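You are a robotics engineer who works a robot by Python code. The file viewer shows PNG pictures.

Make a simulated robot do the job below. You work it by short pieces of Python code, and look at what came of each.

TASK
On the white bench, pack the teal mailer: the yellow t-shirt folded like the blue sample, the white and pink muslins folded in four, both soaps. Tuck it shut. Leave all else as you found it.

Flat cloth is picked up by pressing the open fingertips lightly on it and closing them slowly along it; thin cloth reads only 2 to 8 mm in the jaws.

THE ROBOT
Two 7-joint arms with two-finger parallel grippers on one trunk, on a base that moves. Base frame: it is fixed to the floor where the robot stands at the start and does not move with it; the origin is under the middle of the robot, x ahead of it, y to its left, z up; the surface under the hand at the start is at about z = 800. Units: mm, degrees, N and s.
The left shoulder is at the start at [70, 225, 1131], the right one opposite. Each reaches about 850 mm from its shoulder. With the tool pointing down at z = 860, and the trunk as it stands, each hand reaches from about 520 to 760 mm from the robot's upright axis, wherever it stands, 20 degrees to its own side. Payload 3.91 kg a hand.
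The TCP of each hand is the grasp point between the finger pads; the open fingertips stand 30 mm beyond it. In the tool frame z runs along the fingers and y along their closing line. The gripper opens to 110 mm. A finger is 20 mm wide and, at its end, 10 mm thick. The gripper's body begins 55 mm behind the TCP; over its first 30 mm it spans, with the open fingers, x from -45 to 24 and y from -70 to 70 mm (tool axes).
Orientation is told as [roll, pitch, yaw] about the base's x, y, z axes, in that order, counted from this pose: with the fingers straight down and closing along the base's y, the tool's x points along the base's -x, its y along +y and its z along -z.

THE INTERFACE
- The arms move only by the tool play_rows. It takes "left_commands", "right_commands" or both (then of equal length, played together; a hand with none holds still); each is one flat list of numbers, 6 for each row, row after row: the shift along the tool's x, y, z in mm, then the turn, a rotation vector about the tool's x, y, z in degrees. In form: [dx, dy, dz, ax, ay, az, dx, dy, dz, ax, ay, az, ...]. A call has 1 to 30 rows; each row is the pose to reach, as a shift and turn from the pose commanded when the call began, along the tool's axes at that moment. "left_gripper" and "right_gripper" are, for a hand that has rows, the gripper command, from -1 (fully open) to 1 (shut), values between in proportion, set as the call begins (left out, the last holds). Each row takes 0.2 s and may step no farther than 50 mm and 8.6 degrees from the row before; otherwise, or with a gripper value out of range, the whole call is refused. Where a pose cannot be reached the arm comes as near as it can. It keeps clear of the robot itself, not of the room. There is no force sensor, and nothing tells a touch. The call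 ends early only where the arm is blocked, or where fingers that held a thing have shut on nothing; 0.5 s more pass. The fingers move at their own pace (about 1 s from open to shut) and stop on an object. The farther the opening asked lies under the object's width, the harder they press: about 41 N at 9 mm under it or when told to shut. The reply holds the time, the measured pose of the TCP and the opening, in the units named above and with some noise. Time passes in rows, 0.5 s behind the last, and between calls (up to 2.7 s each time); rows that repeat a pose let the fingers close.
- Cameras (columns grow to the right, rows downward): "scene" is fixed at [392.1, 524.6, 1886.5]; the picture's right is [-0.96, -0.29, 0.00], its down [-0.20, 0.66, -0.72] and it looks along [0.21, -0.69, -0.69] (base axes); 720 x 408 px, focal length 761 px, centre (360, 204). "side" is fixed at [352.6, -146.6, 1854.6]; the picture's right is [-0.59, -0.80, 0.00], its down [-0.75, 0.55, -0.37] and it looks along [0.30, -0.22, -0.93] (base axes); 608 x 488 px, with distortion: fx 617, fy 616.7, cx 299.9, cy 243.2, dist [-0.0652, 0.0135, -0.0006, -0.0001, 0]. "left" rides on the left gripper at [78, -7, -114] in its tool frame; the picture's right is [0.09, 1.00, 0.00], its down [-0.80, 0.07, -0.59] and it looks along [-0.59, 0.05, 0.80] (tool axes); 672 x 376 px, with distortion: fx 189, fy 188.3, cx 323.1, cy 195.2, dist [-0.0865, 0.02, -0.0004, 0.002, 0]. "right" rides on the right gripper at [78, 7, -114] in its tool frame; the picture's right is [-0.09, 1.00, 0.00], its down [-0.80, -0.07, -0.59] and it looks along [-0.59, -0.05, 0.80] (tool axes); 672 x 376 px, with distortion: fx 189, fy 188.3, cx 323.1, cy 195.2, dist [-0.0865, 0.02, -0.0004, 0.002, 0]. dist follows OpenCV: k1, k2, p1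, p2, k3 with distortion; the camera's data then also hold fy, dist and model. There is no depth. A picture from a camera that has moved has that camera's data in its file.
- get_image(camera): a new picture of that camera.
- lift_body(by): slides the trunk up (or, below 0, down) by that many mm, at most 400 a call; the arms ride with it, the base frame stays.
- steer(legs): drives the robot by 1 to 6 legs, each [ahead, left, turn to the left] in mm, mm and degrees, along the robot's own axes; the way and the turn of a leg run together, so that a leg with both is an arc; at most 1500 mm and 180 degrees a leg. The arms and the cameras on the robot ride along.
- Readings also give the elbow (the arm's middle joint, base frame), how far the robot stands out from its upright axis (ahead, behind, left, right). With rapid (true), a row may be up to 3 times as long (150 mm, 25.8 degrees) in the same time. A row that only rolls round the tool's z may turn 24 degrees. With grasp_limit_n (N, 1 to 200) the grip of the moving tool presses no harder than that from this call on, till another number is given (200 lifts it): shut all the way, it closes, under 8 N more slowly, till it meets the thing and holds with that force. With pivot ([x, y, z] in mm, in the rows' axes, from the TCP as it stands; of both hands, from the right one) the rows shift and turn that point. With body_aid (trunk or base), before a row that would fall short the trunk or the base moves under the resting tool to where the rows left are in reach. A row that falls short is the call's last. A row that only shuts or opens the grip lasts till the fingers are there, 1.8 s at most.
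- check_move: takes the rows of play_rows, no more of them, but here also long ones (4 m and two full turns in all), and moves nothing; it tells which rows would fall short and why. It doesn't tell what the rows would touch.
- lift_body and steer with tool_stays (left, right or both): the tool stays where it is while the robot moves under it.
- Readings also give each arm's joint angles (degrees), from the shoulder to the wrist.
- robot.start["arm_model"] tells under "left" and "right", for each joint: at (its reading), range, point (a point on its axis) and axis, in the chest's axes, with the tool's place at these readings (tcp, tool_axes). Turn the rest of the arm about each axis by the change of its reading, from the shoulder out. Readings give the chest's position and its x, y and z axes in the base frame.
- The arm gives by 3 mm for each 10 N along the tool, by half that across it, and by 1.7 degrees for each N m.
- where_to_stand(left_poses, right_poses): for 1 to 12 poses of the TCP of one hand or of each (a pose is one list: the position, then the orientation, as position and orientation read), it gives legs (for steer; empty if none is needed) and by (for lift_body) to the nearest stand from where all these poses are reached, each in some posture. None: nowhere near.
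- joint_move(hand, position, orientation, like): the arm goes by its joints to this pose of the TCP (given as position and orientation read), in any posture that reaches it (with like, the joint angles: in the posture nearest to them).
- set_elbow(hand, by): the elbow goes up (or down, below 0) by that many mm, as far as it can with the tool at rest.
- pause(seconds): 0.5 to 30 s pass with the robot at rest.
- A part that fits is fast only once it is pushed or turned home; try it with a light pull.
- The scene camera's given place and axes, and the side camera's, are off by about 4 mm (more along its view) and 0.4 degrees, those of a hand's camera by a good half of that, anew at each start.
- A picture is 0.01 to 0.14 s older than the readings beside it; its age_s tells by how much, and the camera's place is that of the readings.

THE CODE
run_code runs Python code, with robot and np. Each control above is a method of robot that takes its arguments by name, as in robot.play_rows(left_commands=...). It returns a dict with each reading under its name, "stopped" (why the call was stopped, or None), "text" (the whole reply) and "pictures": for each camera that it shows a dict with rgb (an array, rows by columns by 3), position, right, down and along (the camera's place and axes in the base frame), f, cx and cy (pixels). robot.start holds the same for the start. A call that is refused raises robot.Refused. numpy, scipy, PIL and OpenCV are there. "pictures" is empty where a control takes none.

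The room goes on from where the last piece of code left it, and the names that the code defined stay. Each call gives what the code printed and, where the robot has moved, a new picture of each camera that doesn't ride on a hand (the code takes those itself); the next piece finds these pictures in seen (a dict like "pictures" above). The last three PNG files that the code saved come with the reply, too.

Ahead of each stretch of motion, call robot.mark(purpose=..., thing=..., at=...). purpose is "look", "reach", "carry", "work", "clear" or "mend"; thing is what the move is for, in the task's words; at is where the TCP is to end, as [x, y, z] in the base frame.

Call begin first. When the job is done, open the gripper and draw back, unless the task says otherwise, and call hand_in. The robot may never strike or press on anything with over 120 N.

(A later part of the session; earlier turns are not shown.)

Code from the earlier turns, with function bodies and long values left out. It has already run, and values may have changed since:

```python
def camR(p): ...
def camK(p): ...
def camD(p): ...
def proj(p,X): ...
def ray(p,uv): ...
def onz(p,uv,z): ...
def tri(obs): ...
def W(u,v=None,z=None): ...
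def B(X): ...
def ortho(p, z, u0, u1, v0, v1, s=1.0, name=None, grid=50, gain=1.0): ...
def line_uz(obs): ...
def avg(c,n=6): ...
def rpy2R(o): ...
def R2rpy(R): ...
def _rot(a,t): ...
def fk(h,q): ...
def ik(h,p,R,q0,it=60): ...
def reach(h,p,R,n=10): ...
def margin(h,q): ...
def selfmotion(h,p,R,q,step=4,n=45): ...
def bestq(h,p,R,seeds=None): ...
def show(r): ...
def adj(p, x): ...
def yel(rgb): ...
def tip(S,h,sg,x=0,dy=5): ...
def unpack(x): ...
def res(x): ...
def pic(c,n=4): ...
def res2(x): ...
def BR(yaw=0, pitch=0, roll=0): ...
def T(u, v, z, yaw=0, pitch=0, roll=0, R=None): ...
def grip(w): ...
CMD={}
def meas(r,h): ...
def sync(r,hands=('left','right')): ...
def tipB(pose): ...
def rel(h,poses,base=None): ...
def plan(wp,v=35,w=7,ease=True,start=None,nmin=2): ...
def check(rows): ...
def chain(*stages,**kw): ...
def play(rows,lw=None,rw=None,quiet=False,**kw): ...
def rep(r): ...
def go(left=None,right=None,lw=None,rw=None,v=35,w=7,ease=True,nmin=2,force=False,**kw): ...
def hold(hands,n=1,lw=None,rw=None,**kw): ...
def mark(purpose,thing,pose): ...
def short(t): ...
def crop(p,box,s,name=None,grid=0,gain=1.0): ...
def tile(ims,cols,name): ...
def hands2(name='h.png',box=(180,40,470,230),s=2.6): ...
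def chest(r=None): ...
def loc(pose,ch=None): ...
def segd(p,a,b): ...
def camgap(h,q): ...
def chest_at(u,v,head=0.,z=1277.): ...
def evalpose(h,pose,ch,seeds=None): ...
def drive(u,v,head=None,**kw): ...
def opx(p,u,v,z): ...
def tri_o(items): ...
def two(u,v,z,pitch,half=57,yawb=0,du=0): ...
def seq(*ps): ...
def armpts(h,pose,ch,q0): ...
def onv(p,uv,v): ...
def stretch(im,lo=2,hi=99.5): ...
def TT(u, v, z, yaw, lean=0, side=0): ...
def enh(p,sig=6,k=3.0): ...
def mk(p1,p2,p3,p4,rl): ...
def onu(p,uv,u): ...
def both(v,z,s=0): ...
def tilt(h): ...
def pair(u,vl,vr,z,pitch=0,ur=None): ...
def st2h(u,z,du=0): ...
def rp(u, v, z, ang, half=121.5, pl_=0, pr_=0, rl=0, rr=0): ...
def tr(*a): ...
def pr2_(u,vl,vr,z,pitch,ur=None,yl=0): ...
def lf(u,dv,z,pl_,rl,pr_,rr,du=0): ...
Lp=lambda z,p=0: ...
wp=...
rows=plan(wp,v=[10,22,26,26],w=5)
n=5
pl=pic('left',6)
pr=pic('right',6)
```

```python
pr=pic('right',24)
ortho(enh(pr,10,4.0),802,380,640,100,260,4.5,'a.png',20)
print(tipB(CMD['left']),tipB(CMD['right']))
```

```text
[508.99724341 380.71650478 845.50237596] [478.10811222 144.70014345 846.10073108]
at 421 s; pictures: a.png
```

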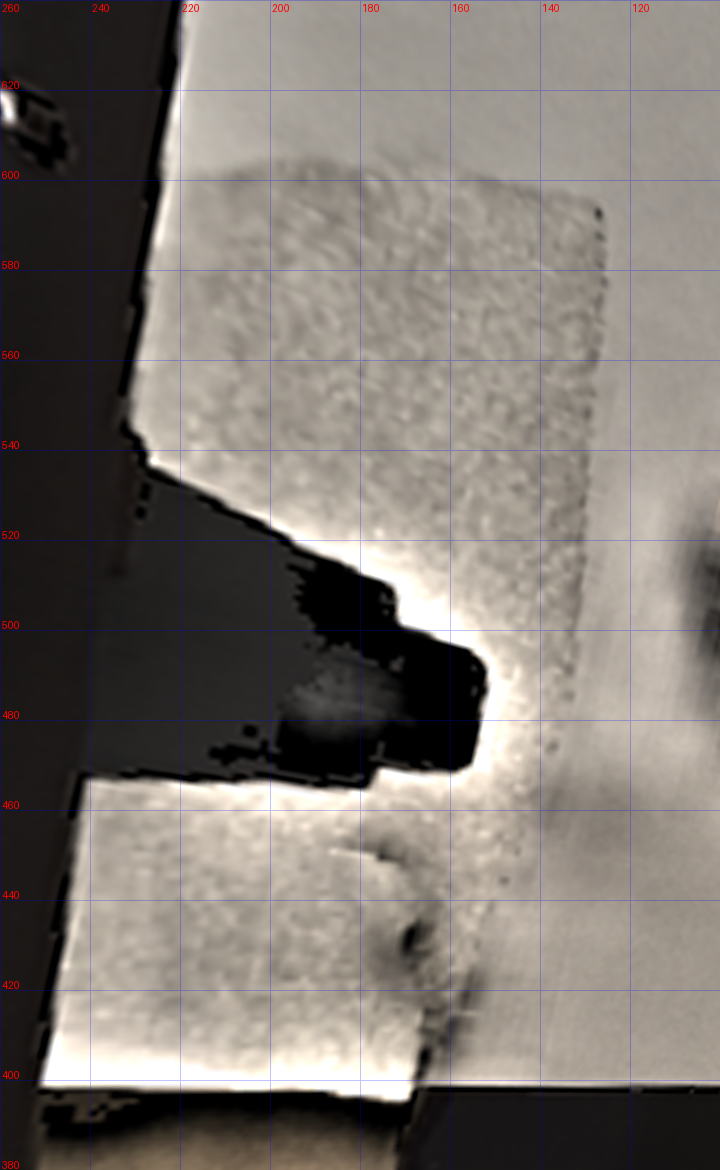

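```python
Rp=lambda z,p=-0.4: T(472.5,152,z,yaw=80,pitch=p)
mark('mend','white muslin',Rp(798))
go(right=[Rp(822),Rp(810),Rp(798)],rw=43,v=[8,6,6],nmin=6)
print(tilt('right'))
hold(['right'],9,rw=0,grasp_limit_n=7,quiet=True)
hold(['right'],3,rw=0,grasp_limit_n=22)
pr=pic('right',8)
tile([crop(enh(pr,8,2.0),(150,80,500,240),3,grid=20)],1,'b.png')
```

```text
t 423.5 base [177.6, 170.7, -19.3] chest z 1342.6
  left tip [508.5 380.4 846. ] err [-0.5 -0.3  0.5] ang 0.1 w 2.0 q [83, 36, -122, 102, -55, -13, 57] el [ 431.  608. 1303.]
  right tip [472.3 152.5 801.5] err [-0.2  0.5  3.5] ang 0.3 w 42.7 q [75, 19, -122, 95, -55, -17, 84] el [ 458.  -84. 1259.]
closing line [-0.99  0.17] rises 0.30 deg; lean of fingers u -0.33 v -0.15
t 429.1 base [177.6, 170.7, -19.3] chest z 1342.3
  left tip [508.9 380.5 845.8] err [-0.1 -0.2  0.3] ang 0.1 w 2.0 q [83, 36, -122, 102, -55, -13, 57] el [ 431.  608. 1303.]
  right tip [471.7 153.1 801.4] err [-0.8  1.1  3.4] ang 0.2 w 2.2 q [75, 19, -122, 95, -54, -17, 84] el [ 457.  -85. 1258.]
at 429 s; pictures: scene, side, b.png
```

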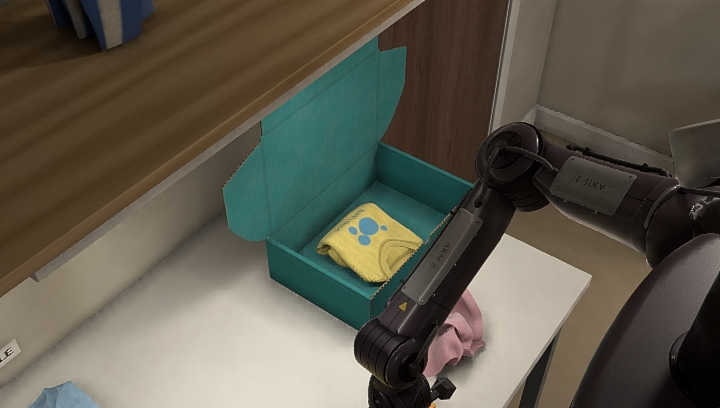

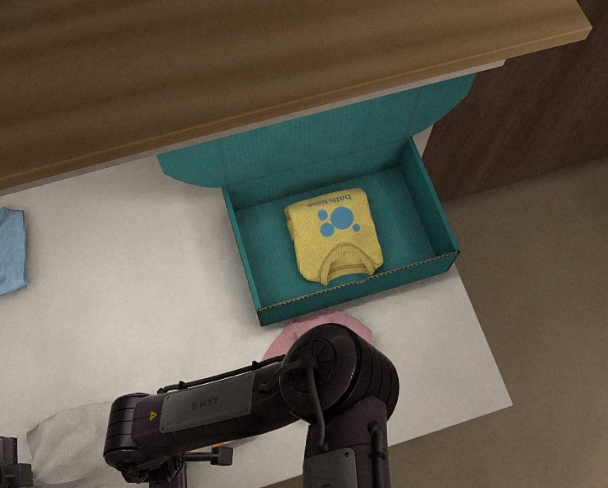

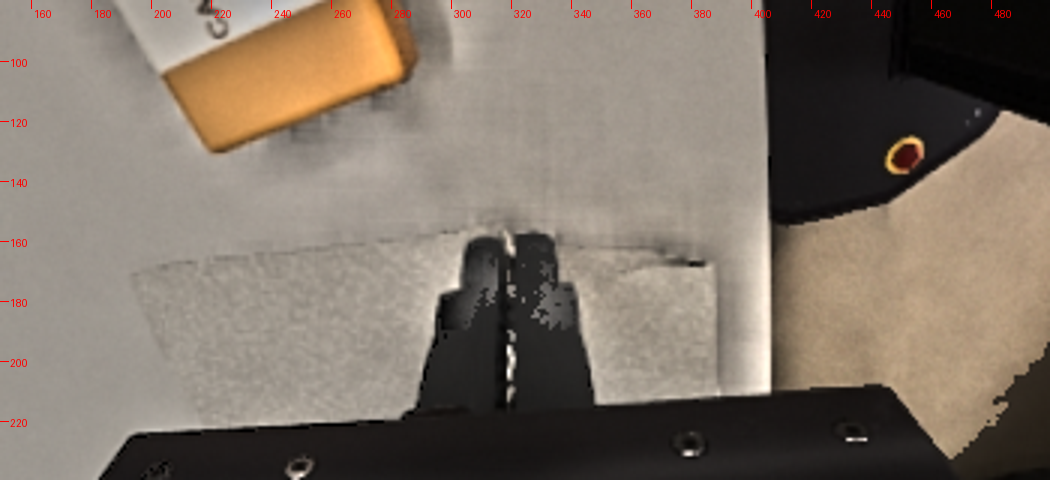

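```python
wp=seq(rp(495,265,862,-8,118),rp(525,262,915,-5,119,4,4),rp(580,260,965,-2,119.5,10,10),rp(625,258,992,0,119.5,14,14))
mark('work','white muslin',wp['right'][-1])
go(**wp,v=[16,24,26,26],w=5)
pl=pic('left',8);pr=pic('right',8);pd=pic('side',8);ps=pic('scene',8)
tile([crop(enh(pl,8,2.0),(200,80,450,240),4,grid=20),crop(enh(pr,8,2.0),(200,80,450,240),4,grid=20)],1,'a.png')
tile([crop(enh(pd,8,2.0),(0,300,260,488),4,grid=20),crop(enh(ps,8,2.0),(180,280,440,408),4,grid=20)],1,'b.png')
```

```text
t 432.5 base [177.6, 170.7, -19.3] chest z 1341.7
  left tip [624.7 377.6 992.1] err [-0.3  0.1  0.1] ang 0.3 w 2.0 q [100, 38, -114, 104, -65, -10, 65] el [ 426.  616. 1376.]
  right tip [624.9 138.  992. ] err [-0.1 -0.5 -0. ] ang 0.2 w 2.2 q [100, 25, -114, 100, -65, -8, 74] el [ 457. -114. 1382.]
at 433 s; pictures: scene, side, a.png, b.png
```

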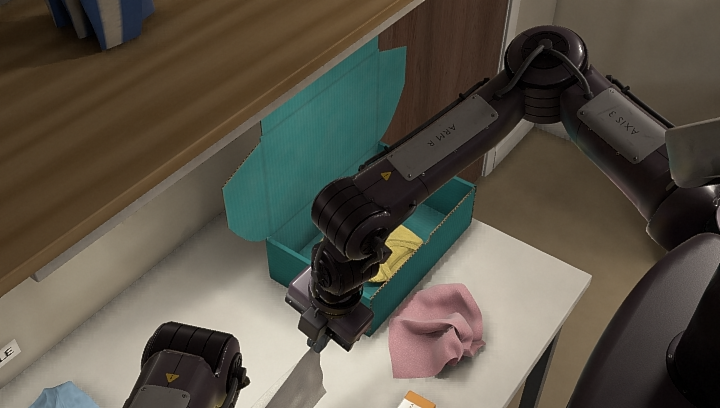

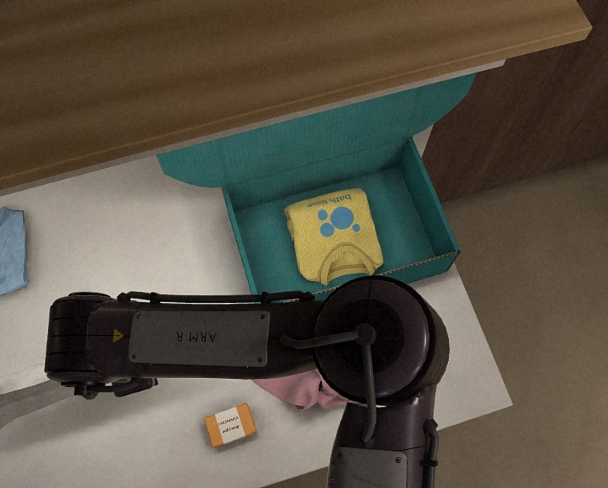

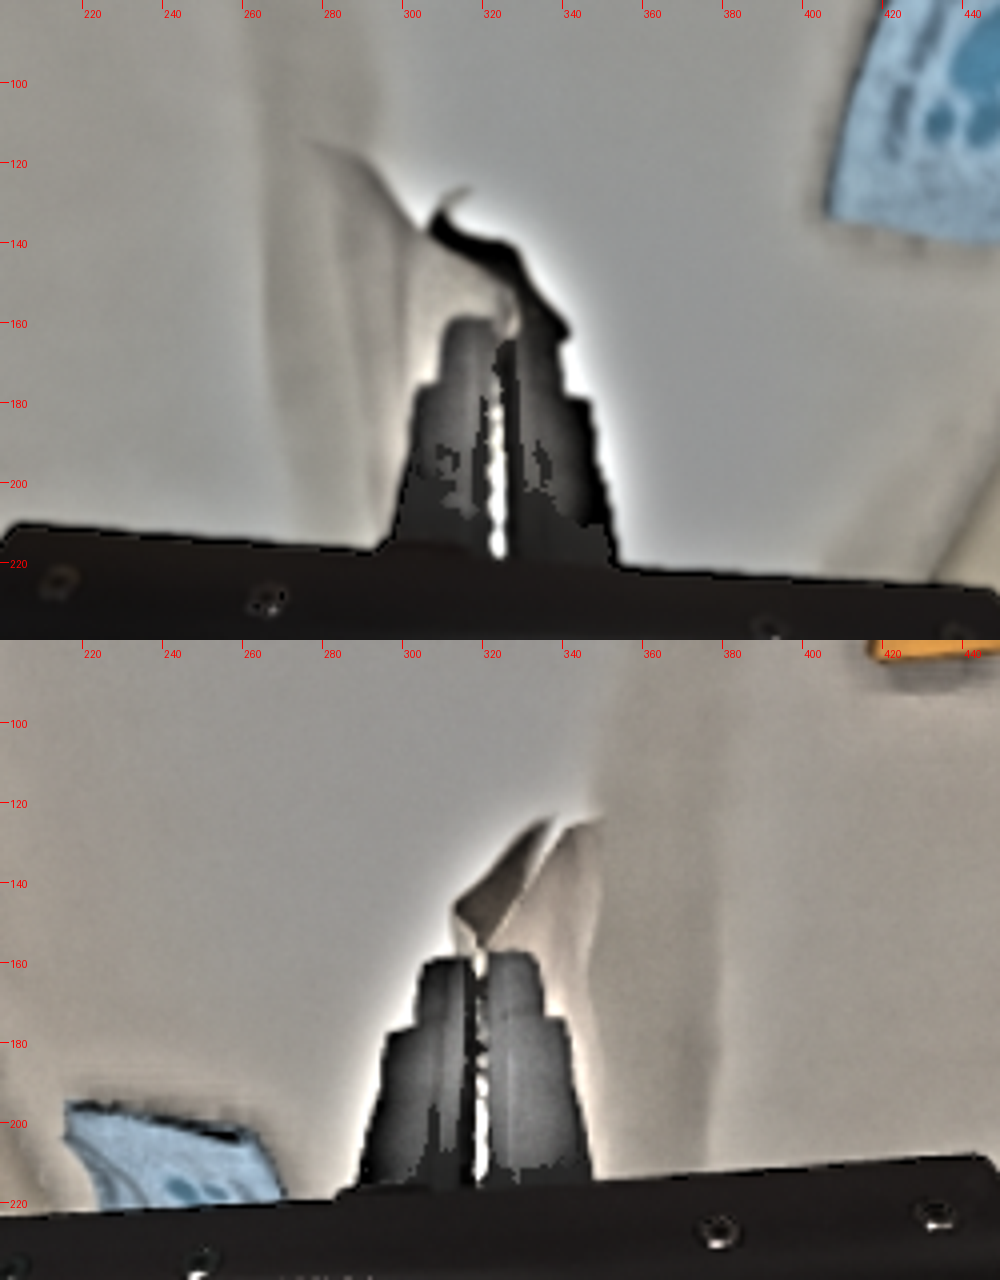

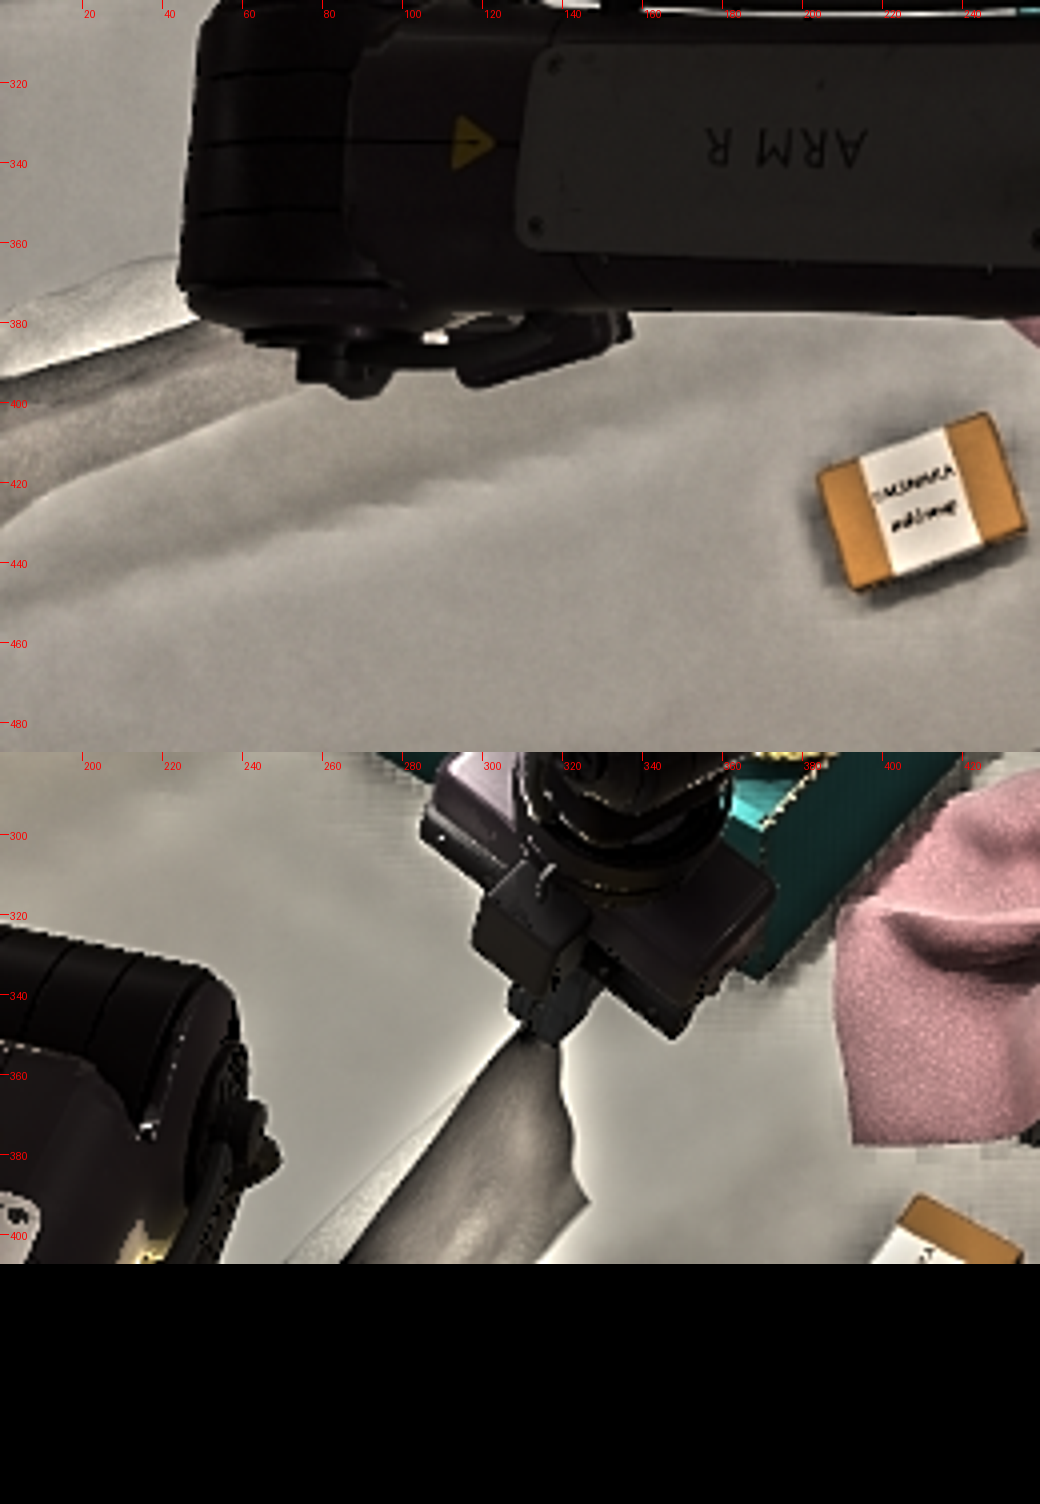

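```python
tr((ps,(326.5,392)),(pr,(350,124)))
for q,p in [((350,124),pr),((338,123),pr),((275,114),pl),((317,126),pl)]:
    print(q,[ (z,B(onz(p,q,z))[:2].round()) for z in (900,885,870,855)])
for q in [(0,432),(40,403)]:
    print(q,[ (z,B(onz(pd,q,z))[:2].round()) for z in (900,885,870,855)])
for q in [(0,377),(38,364)]:
    print(q,[ (z,B(onz(pd,q,z))[:2].round()) for z in (900,885,870,855)])
```

```text
[614. 134. 873.] [0.3, 0.3] from hand 120
(350, 124) [(900, array([610., 125.])), (885, array([612., 130.])), (870, array([614., 134.])), (855, array([616., 139.]))]
(338, 123) [(900, array([624., 124.])), (885, array([627., 128.])), (870, array([630., 133.])), (855, array([633., 137.]))]
(275, 114) [(900, array([589., 402.])), (885, array([589., 398.])), (870, array([590., 395.])), (855, array([590., 391.]))]
(317, 126) [(900, array([639., 388.])), (885, array([643., 384.])), (870, array([646., 379.])), (855, array([650., 375.]))]
(0, 432) [(900, array([582., 390.])), (885, array([585., 396.])), (870, array([588., 403.])), (855, array([591., 409.]))]
(40, 403) [(900, array([608., 324.])), (885, array([611., 329.])), (870, array([615., 335.])), (855, array([618., 340.]))]
(0, 377) [(900, array([665., 379.])), (885, array([669., 385.])), (870, array([674., 391.])), (855, array([678., 398.]))]
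(38, 364) [(900, array([668., 318.])), (885, array([673., 323.])), (870, array([677., 329.])), (855, array([682., 334.]))]
at 433 s; pictures: none, as the robot has not moved
```

```python
S=lambda u,z,p,h=120: rp(u,258,z,0,h,p,p)
wp=seq(S(675,965,14),S(692,932,14),S(672,915,14),S(635,893,15),S(595,864,18),S(562,836,22),S(540,816,26))
rows=plan(wp,v=[24,20,16,16,16,16,14],w=5); print(len(rows['left']),short(check(rows)))
mark('work','white muslin',wp['right'][-1])
go(**wp,v=[24,20,16,16,16,16,14],w=5)
pl=pic('left',8);pr=pic('right',8);pd=pic('side',8);ps=pic('scene',8)
a=ortho(enh(pr,8,2.0),803,480,740,80,280,3,None,20);b=ortho(enh(pl,8,2.0),803,480,740,240,440,3,None,20)
tile([b,a],2,'a.png')
tile([crop(enh(pd,8,2.0),(0,300,260,488),4,grid=20),crop(enh(ps,8,2.0),(180,330,440,408),4,grid=20)],1,'b.png')
```

```text
19 every row is in reach
t 437.7 base [177.6, 170.7, -19.3] chest z 1341.5
  left tip [539.5 378.5 815.6] err [-0.5  0.5 -0.4] ang 0.2 w 2.0 q [74, 40, -126, 107, -30, -47, 51] el [ 407.  626. 1263.]
  right tip [540.2 138.8 816.3] err [0.2 0.8 0.3] ang 0.2 w 2.2 q [76, 23, -126, 101, -42, -46, 71] el [ 452. -103. 1261.]
at 438 s; pictures: scene, side, a.png, b.png
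```

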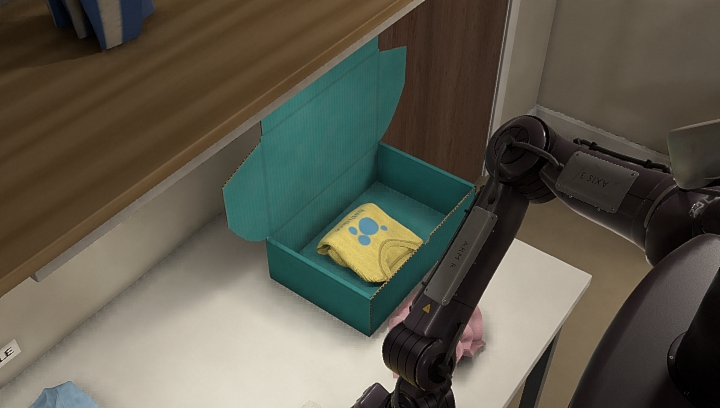

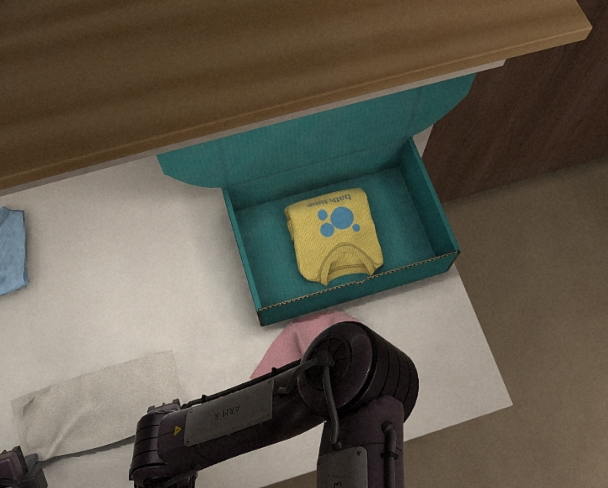

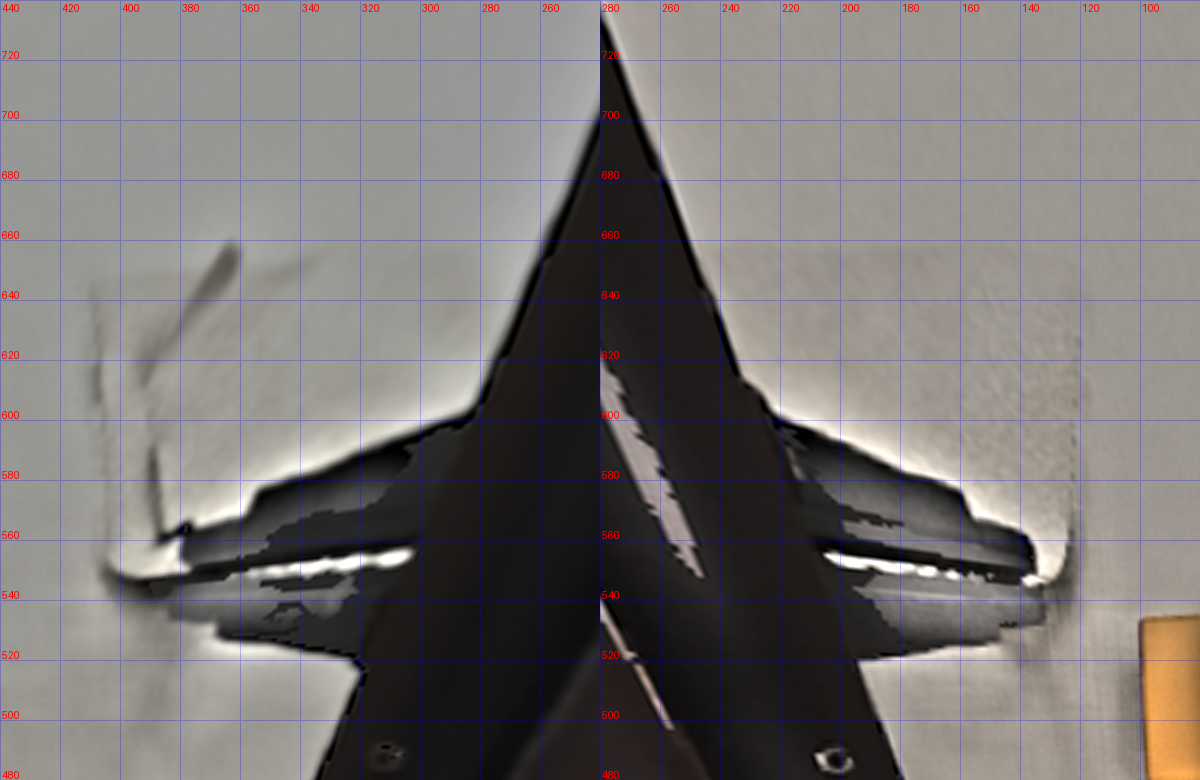

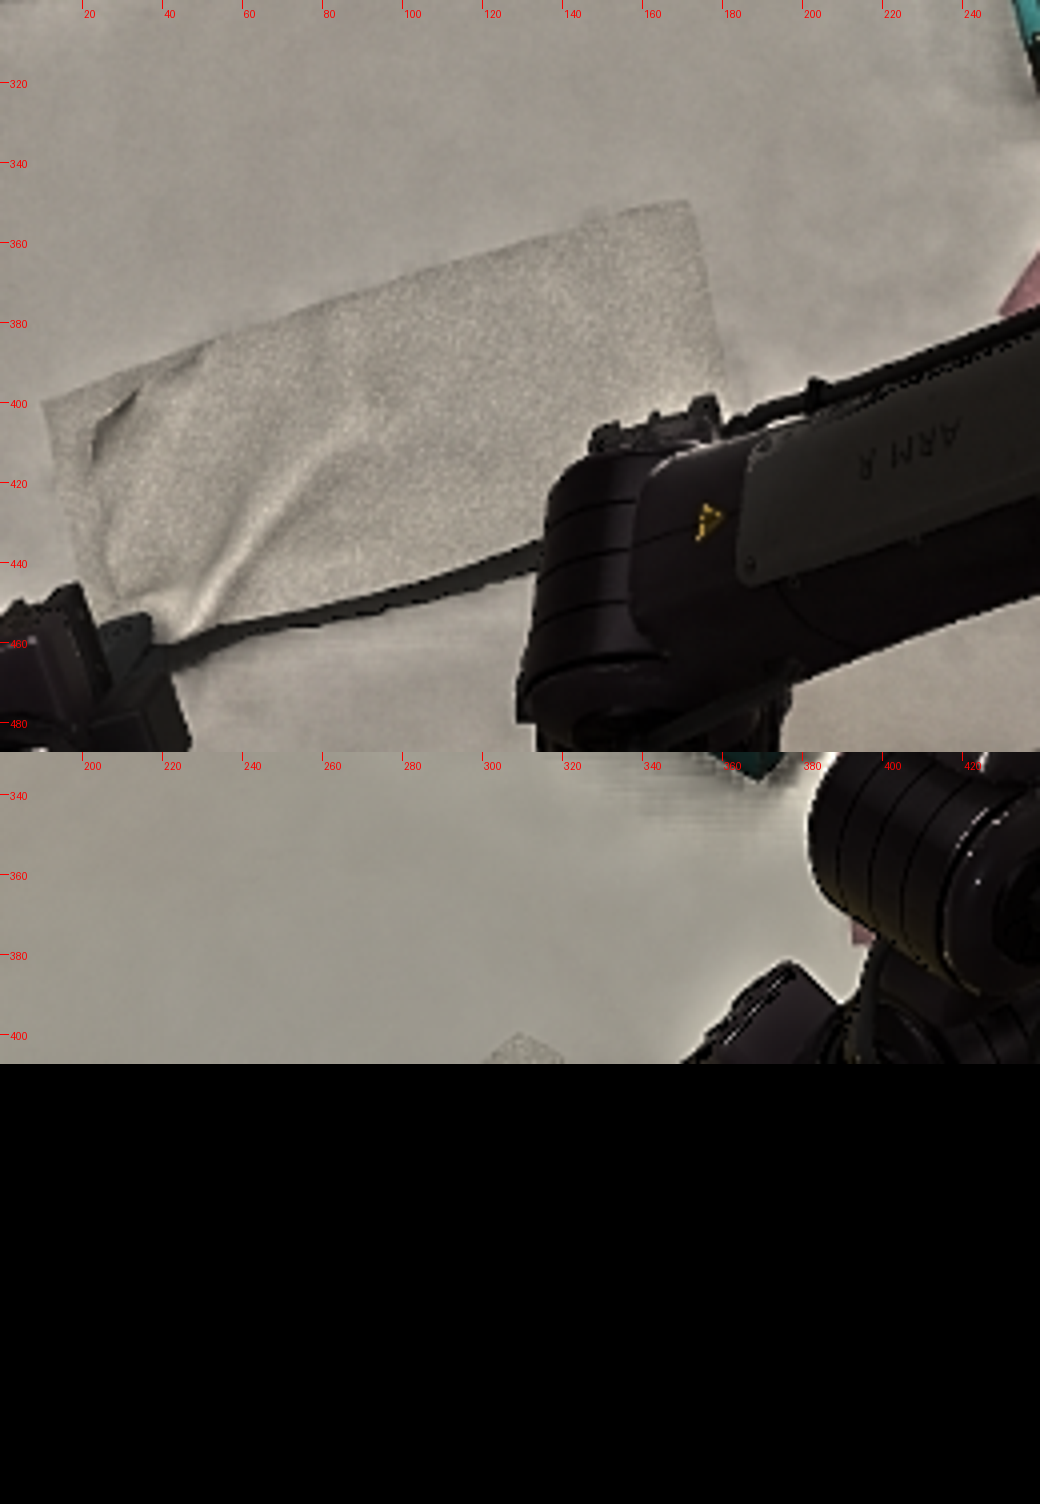

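```python
pl=pic('left',30);pr=pic('right',30);pd=pic('side',30)
tile([ortho(enh(pd,10,5.0),803,520,690,100,430,3.4,None,20),ortho(enh(pl,10,6.0),803,520,690,100,430,3.4,None,20)],1,'a.png')
ortho(enh(pr,10,6.0),803,520,690,100,430,3.4,'b.png',20)
```

```text
at 438 s; pictures: a.png, b.png
```

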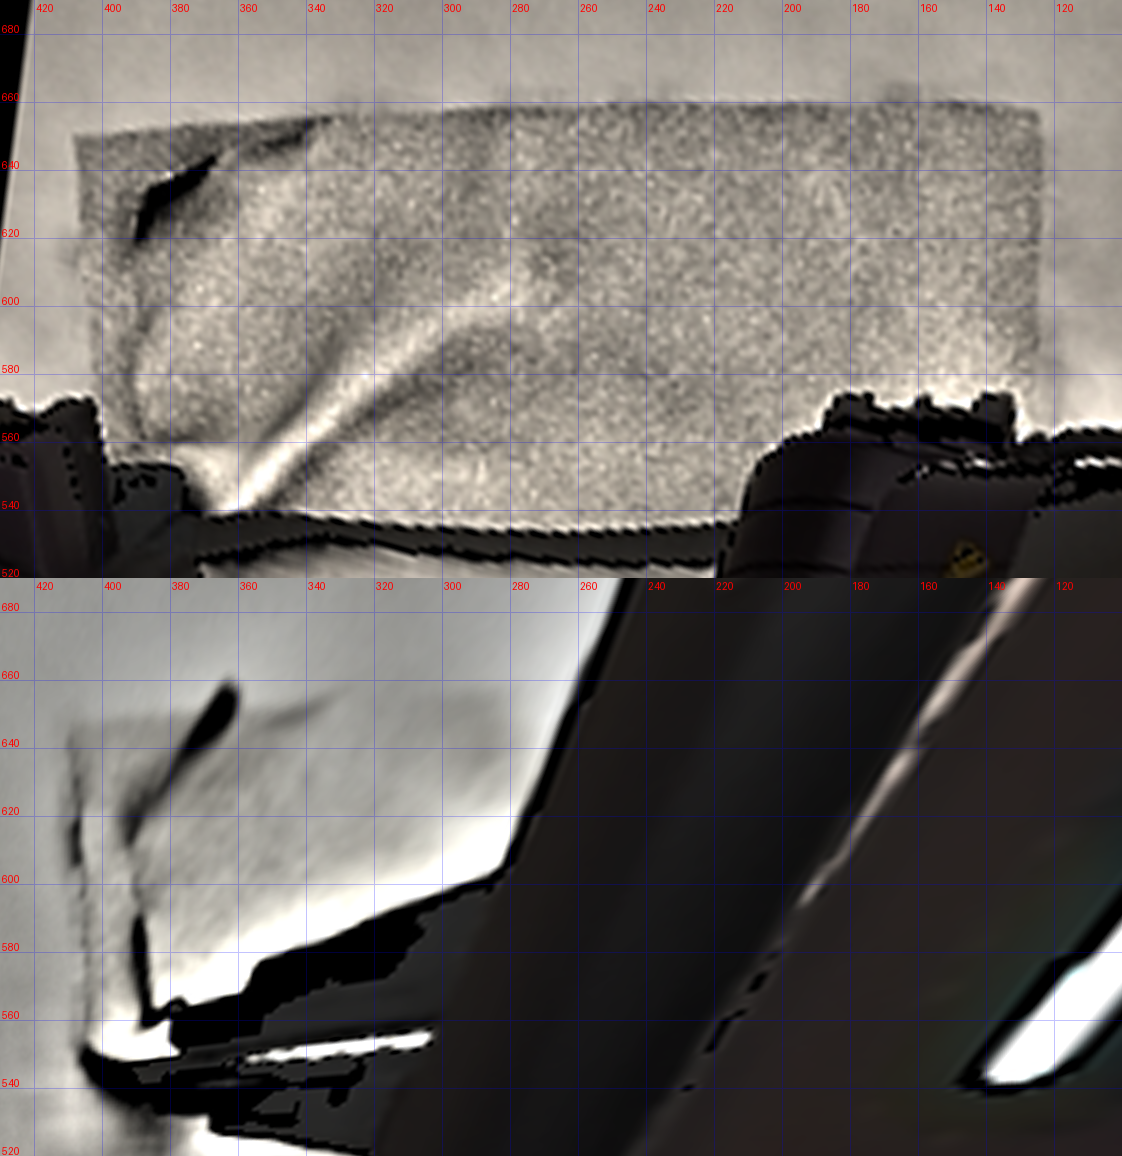

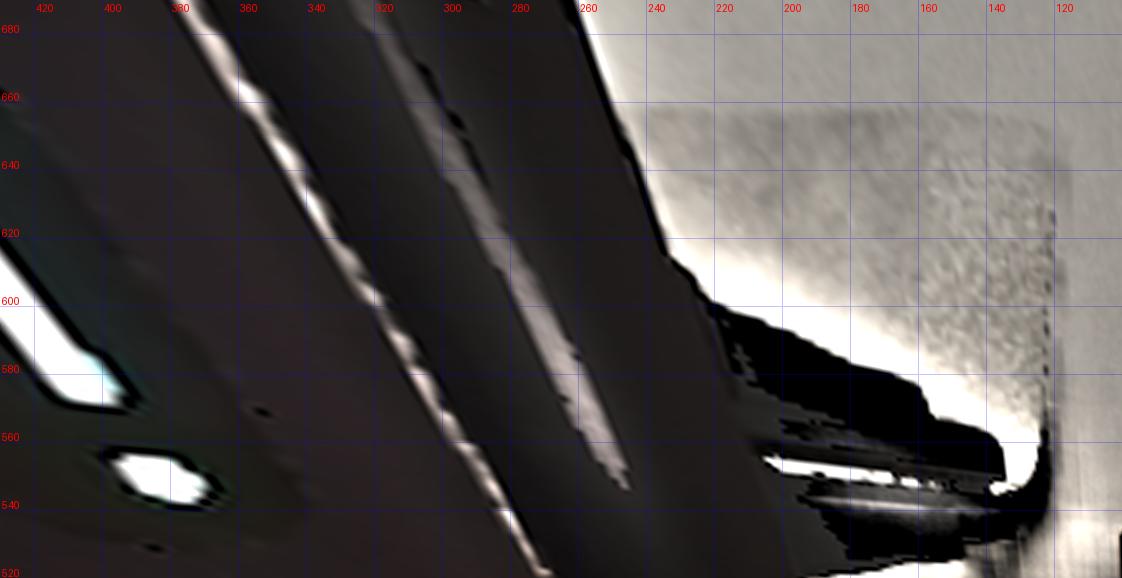

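```python
mark('clear','white muslin',CMD['right'])
hold(['left','right'],2,lw=24,rw=24,quiet=True)
wp=seq(rp(524,258,848,0,120,24,24),rp(555,262,880,35,100,12,12),rp(590,265,878,70,72,3,3),rp(598,266,862,90,58,0,0))
rows=plan(wp,v=30,w=7.5); print(len(rows['left']),short(check(rows)))
mark('reach','white muslin',wp['right'][-1])
go(**wp,v=30,w=7.5,lw=43,rw=43)
pl=pic('left',24);pr=pic('right',24);pd=pic('side',8)
tile([ortho(enh(pr,10,5.0),803,590,700,100,430,3.4,None,20),ortho(enh(pl,10,5.0),803,490,620,100,430,3.4,None,20)],1,'a.png')
tile([crop(enh(pr,10,5.0),(160,80,480,200),3.6,grid=20),crop(enh(pl,10,4.0),(160,80,480,200),3.6,grid=20)],1,'b.png')
```

```text
18 left hand would fall short: row 15, 17 (row 15: the arm would meet the other arm; short by 3.0 mm and 2.0 degrees; another posture of the arm reaches the last pose)
Traceback (most recent call last):
  File "code190", line 6, in <module>
    go(**wp,v=30,w=7.5,lw=43,rw=43)
    ~~^^^^^^^^^^^^^^^^^^^^^^^^^^^^^
RuntimeError: not moved: left hand would fall short: row 15, 17 (row 15: the arm would meet the other arm; short by 3.0 mm and 2.0 degrees; another posture of the arm reaches the last pose; with body_aid the robot looks for a place from which the rows are in reach)
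at 439 s; pictures: scene, side
```

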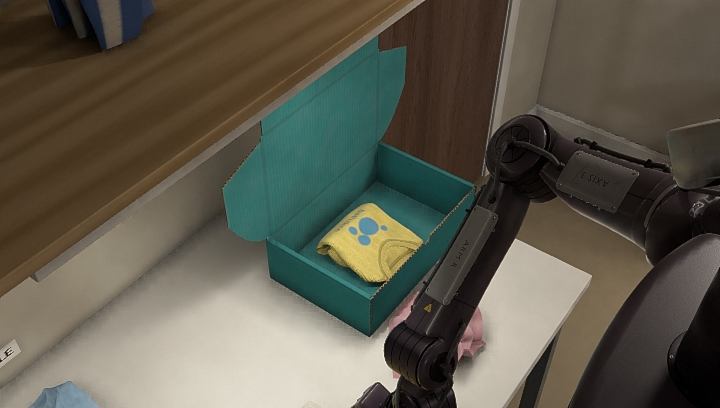

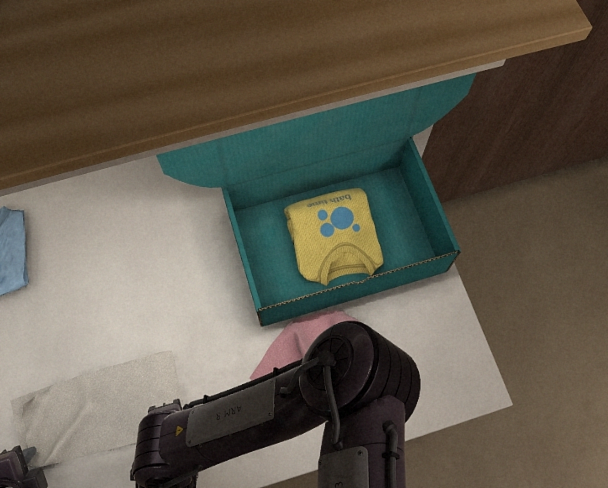

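```python
def tryv(half,pl_,pr_,z=862,uc=598):
    wp=seq(rp(524,258,848,0,120,24,24),rp(555,262,880,35,100,12,12),rp(590,265,878,70,76,5,2),rp(uc,266,z,90,half,pl_,pr_),rp(uc,266,798,90,half,pl_,pr_))
    rows=plan(wp,v=30,w=7.5); return short(check(rows))[:150]
for a in [(58,0,0),(58,3,0),(58,5,0),(61,0,0),(61,3,0),(64,0,0)]: print(a,tryv(*a))
pl=pic('left',24);pr=pic('right',24);pd=pic('side',24)
tile([ortho(enh(pd,10,5.0),803,500,690,100,430,3.2,None,20),ortho(enh(pr,10,6.0),803,500,690,100,430,3.2,None,20)],1,'a.png')
```

```text
(58, 0, 0) every row is in reach
(58, 3, 0) left hand would fall short: row 16 (row 16: the arm would meet the other arm; short by 8.0 mm and 4.0 degrees; another posture of the arm reaches the 
(58, 5, 0) left hand would fall short: row 16 (row 16: the arm would meet the other arm; short by 12.0 mm and 7.0 degrees; another posture of the arm reaches the
(61, 0, 0) left hand would fall short: row 15, 16 (row 15: the arm would meet the other arm; short by 4.0 mm and 2.0 degrees; another posture of the arm reaches 
(61, 3, 0) left hand would fall short: row 16 (row 16: the arm would meet the other arm; short by 7.0 mm and 4.0 degrees; another posture of the arm reaches the 
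(64, 0, 0) left hand would fall short: row 16 (row 16: the arm would meet the other arm; short by 7.0 mm and 4.0 degrees; another posture of the arm reaches the
at 439 s; pictures: scene, side, a.png
```

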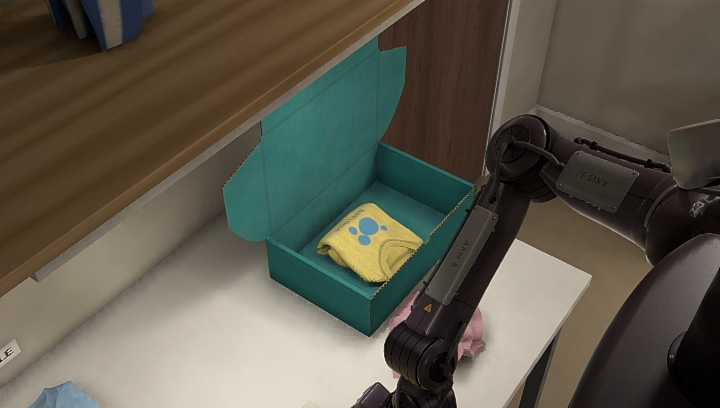

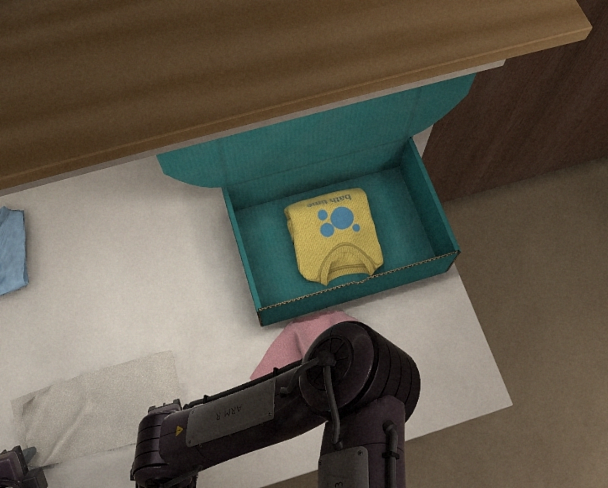

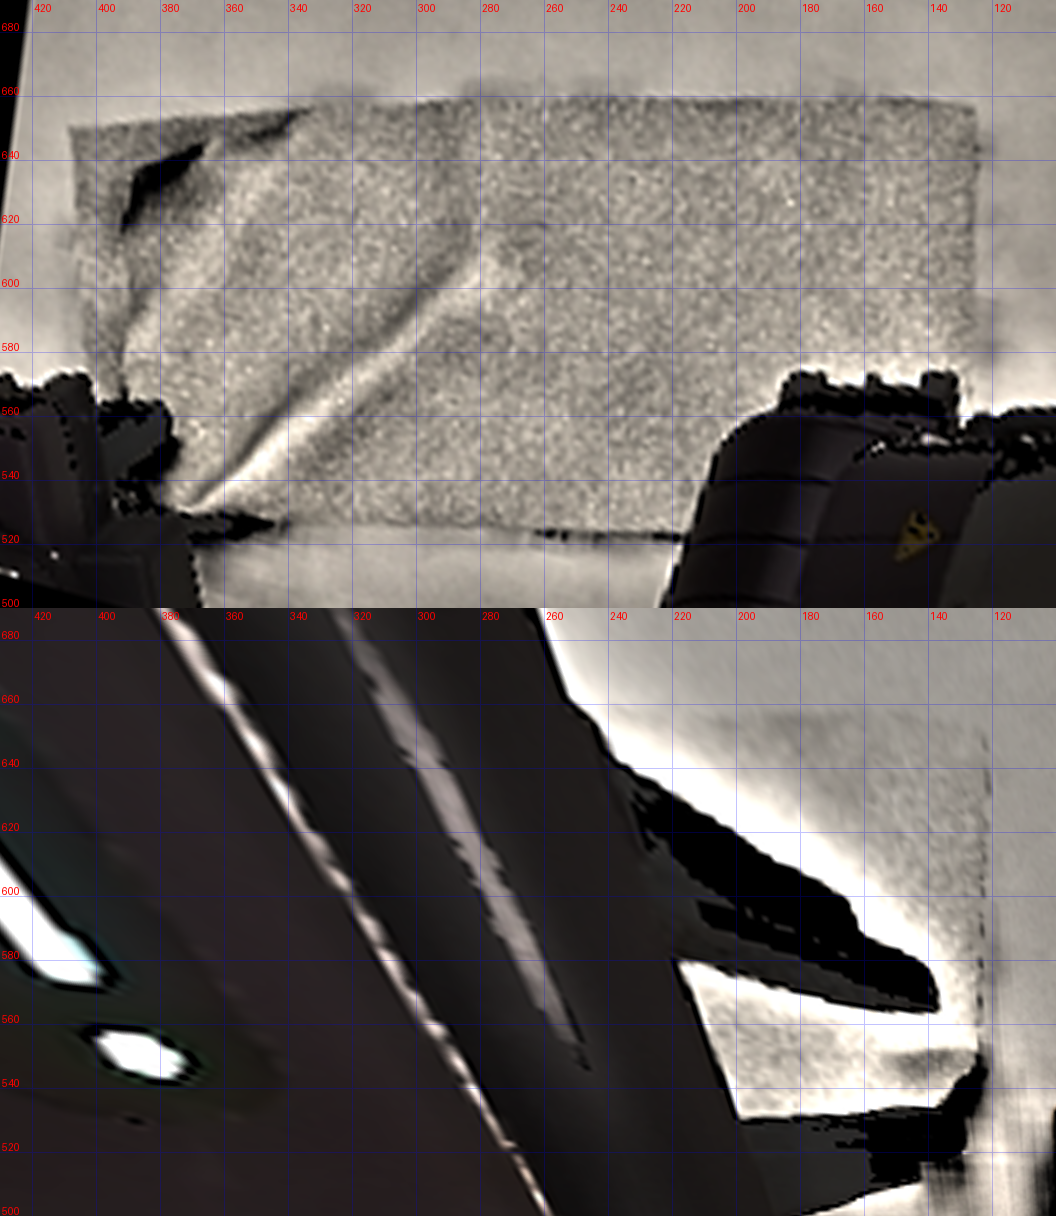

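```python
def tryv(du,dv,ang=90,half=54.5,zs=(850,798)):
    wp=seq(rp(524,258,848,0,120,24,24),rp(555+du/2,262+dv/2,880,35,100,12,12),rp(588+du,265+dv,872,ang-20,72,3,3),*[rp(593.5+du,266+dv,z,ang,half) for z in zs])
    rows=plan(wp,v=30,w=7.5); return short(check(rows))[:140]
for a in [(0,0),(0,-25),(0,-46),(0,-80),(0,25),(25,0),(25,-46),(0,0,80),(0,-46,80),(0,-46,70)]: print(a,tryv(*a))
```

```text
(0, 0) left hand would fall short: row 15 (row 15: the arm would meet the other arm; short by 8.0 mm and 5.0 degrees; another posture of the arm re
(0, -25) left hand would fall short: row 15 (row 15: the arm would meet the other arm; short by 8.0 mm and 5.0 degrees; another posture of the arm re
(0, -46) every row is in reach
(0, -80) left hand would fall short: row 16 (row 16: the arm would meet the robot's body; short by 6.0 mm and 3.0 degrees; the last pose is in reach 
(0, 25) right hand would fall short: row 19, 20 (row 19: the arm would meet the robot's body; short by 4.0 mm and 0.0 degrees; the last pose is in r
(25, 0) left hand would fall short: row 15 (row 15: the arm would meet the other arm; short by 11.0 mm and 7.0 degrees; another posture of the arm r
(25, -46) left hand would fall short: row 15 (row 15: the arm would meet the other arm; short by 8.0 mm and 4.0 degrees; another posture of the arm re
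(0, 0, 80) left hand would fall short: row 13 (row 13: the arm would meet the other arm; short by 6.0 mm and 4.0 degrees; another posture of the arm re
(0, -46, 80) left hand would fall short: row 13, 17 (row 13: the arm would meet the other arm; short by 3.0 mm and 2.0 degrees; another posture of the ar
(0, -46, 70) left hand would fall short: row 13 (row 13: the arm would meet the other arm; short by 7.0 mm and 4.0 degrees; another posture of the arm re
at 439 s; pictures: scene, side
```

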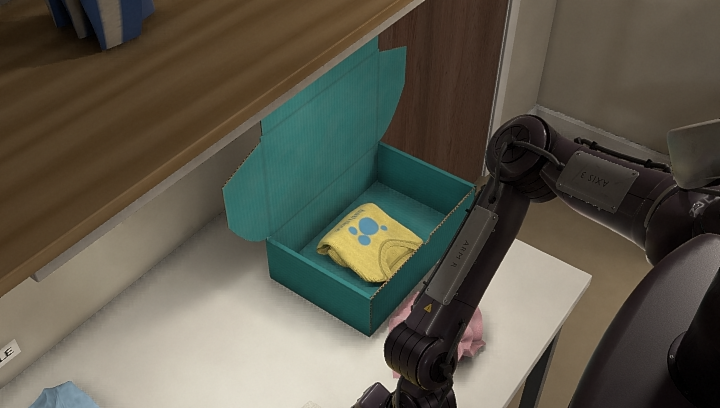

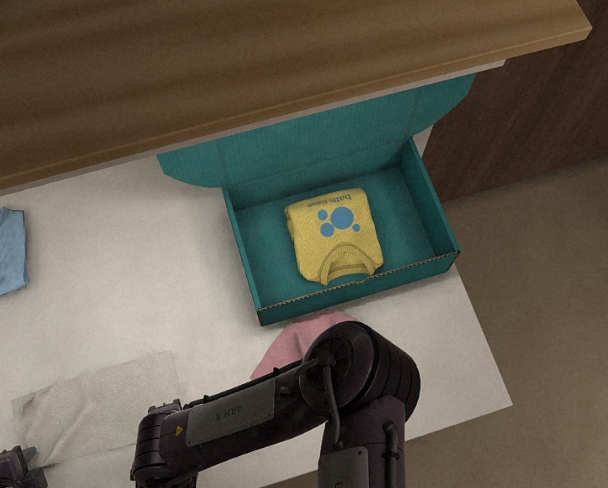

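```python
def tryw(mids,zs=(845,798),half=54.5):
    wp=seq(rp(524,258,848,0,120,24,24),*mids,*[rp(593.5,266,z,90,half) for z in zs])
    rows=plan(wp,v=30,w=7.5); t=check(rows); return len(rows['left']),short(t)[:120]
print(tryw([rp(555,262,880,35,110,12,12),rp(590,265,872,75,90,2,2)]))
print(tryw([rp(560,262,870,35,110,10,10),rp(595,265,862,75,80,0,0)]))
print(tryw([rp(570,262,870,35,100,6,10),rp(600,265,862,75,70,-3,0)]))
print(tryw([rp(570,262,865,30,90,6,6),rp(595,265,855,65,62,0,0)]))
print(tryw([rp(575,262,865,30,90,0,6),rp(595,265,855,65,66,-3,0)]))
print(tryw([rp(570,262,860,45,90,4,4)]))
```

```text
(19, 'left hand would fall short: row 16 (row 16: the arm would meet the other arm; short by 19.0 mm and 5.0 degrees; another ')
(19, 'left hand would fall short: row 15, 16 (row 15: the arm would meet the other arm; short by 7.0 mm and 4.0 degrees; anoth')
(20, 'left hand would fall short: row 15 (row 15: the arm would meet the other arm; short by 5.0 mm and 3.0 degrees; another p')
(20, 'every row is in reach')
(20, 'every row is in reach')
(20, 'left hand would fall short: row 14, 16 (row 14: the arm would meet the other arm; short by 7.0 mm and 5.0 degrees; anoth')
at 439 s; pictures: scene, side
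```

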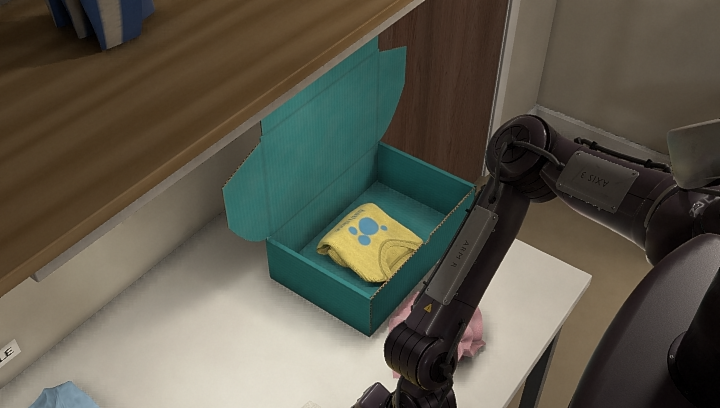

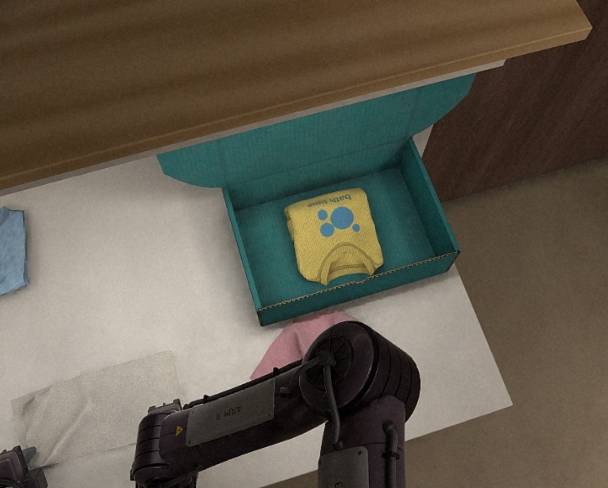

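```python
wp=seq(rp(524,258,848,0,120,24,24),rp(570,262,868,30,90,6,6),rp(595,265,860,65,62,0,0),rp(593.5,266,848,90,54.5))
rows=plan(wp,v=30,w=7.5); print(len(rows['left']),short(check(rows)))
mark('reach','white muslin',wp['right'][-1])
rows=plan(wp,v=30,w=7.5)
r=play({h:rows[h][:3] for h in rows},quiet=True) if False else None
go(**wp,v=30,w=7.5,lw=43,rw=60)
pl=pic('left',24);pr=pic('right',24);pd=pic('side',8)
tile([ortho(enh(pr,10,5.0),803,590,700,100,430,3.4,None,20),ortho(enh(pl,10,5.0),803,490,620,100,430,3.4,None,20)],1,'a.png')
tile([crop(enh(pr,10,5.0),(160,80,480,200),3.6,grid=20),crop(enh(pl,10,4.0),(160,80,480,200),3.6,grid=20)],1,'b.png')
```

```text
18 every row is in reach
t 445.5 base [177.6, 170.7, -19.3] chest z 1342.1
  left tip [539.  265.9 847.5] err [ 0.  -0.1 -0.5] ang 0.2 w 43.0 q [65, 19, -95, 84, -74, -22, 153] el [ 443.  525. 1219.]
  right tip [648.6 266.5 848.5] err [0.6 0.5 0.5] ang 0.2 w 60.2 q [47, -11, -36, 37, -66, -69, -83] el [ 406.   63. 1155.]
at 446 s; pictures: scene, side, a.png, b.png
```

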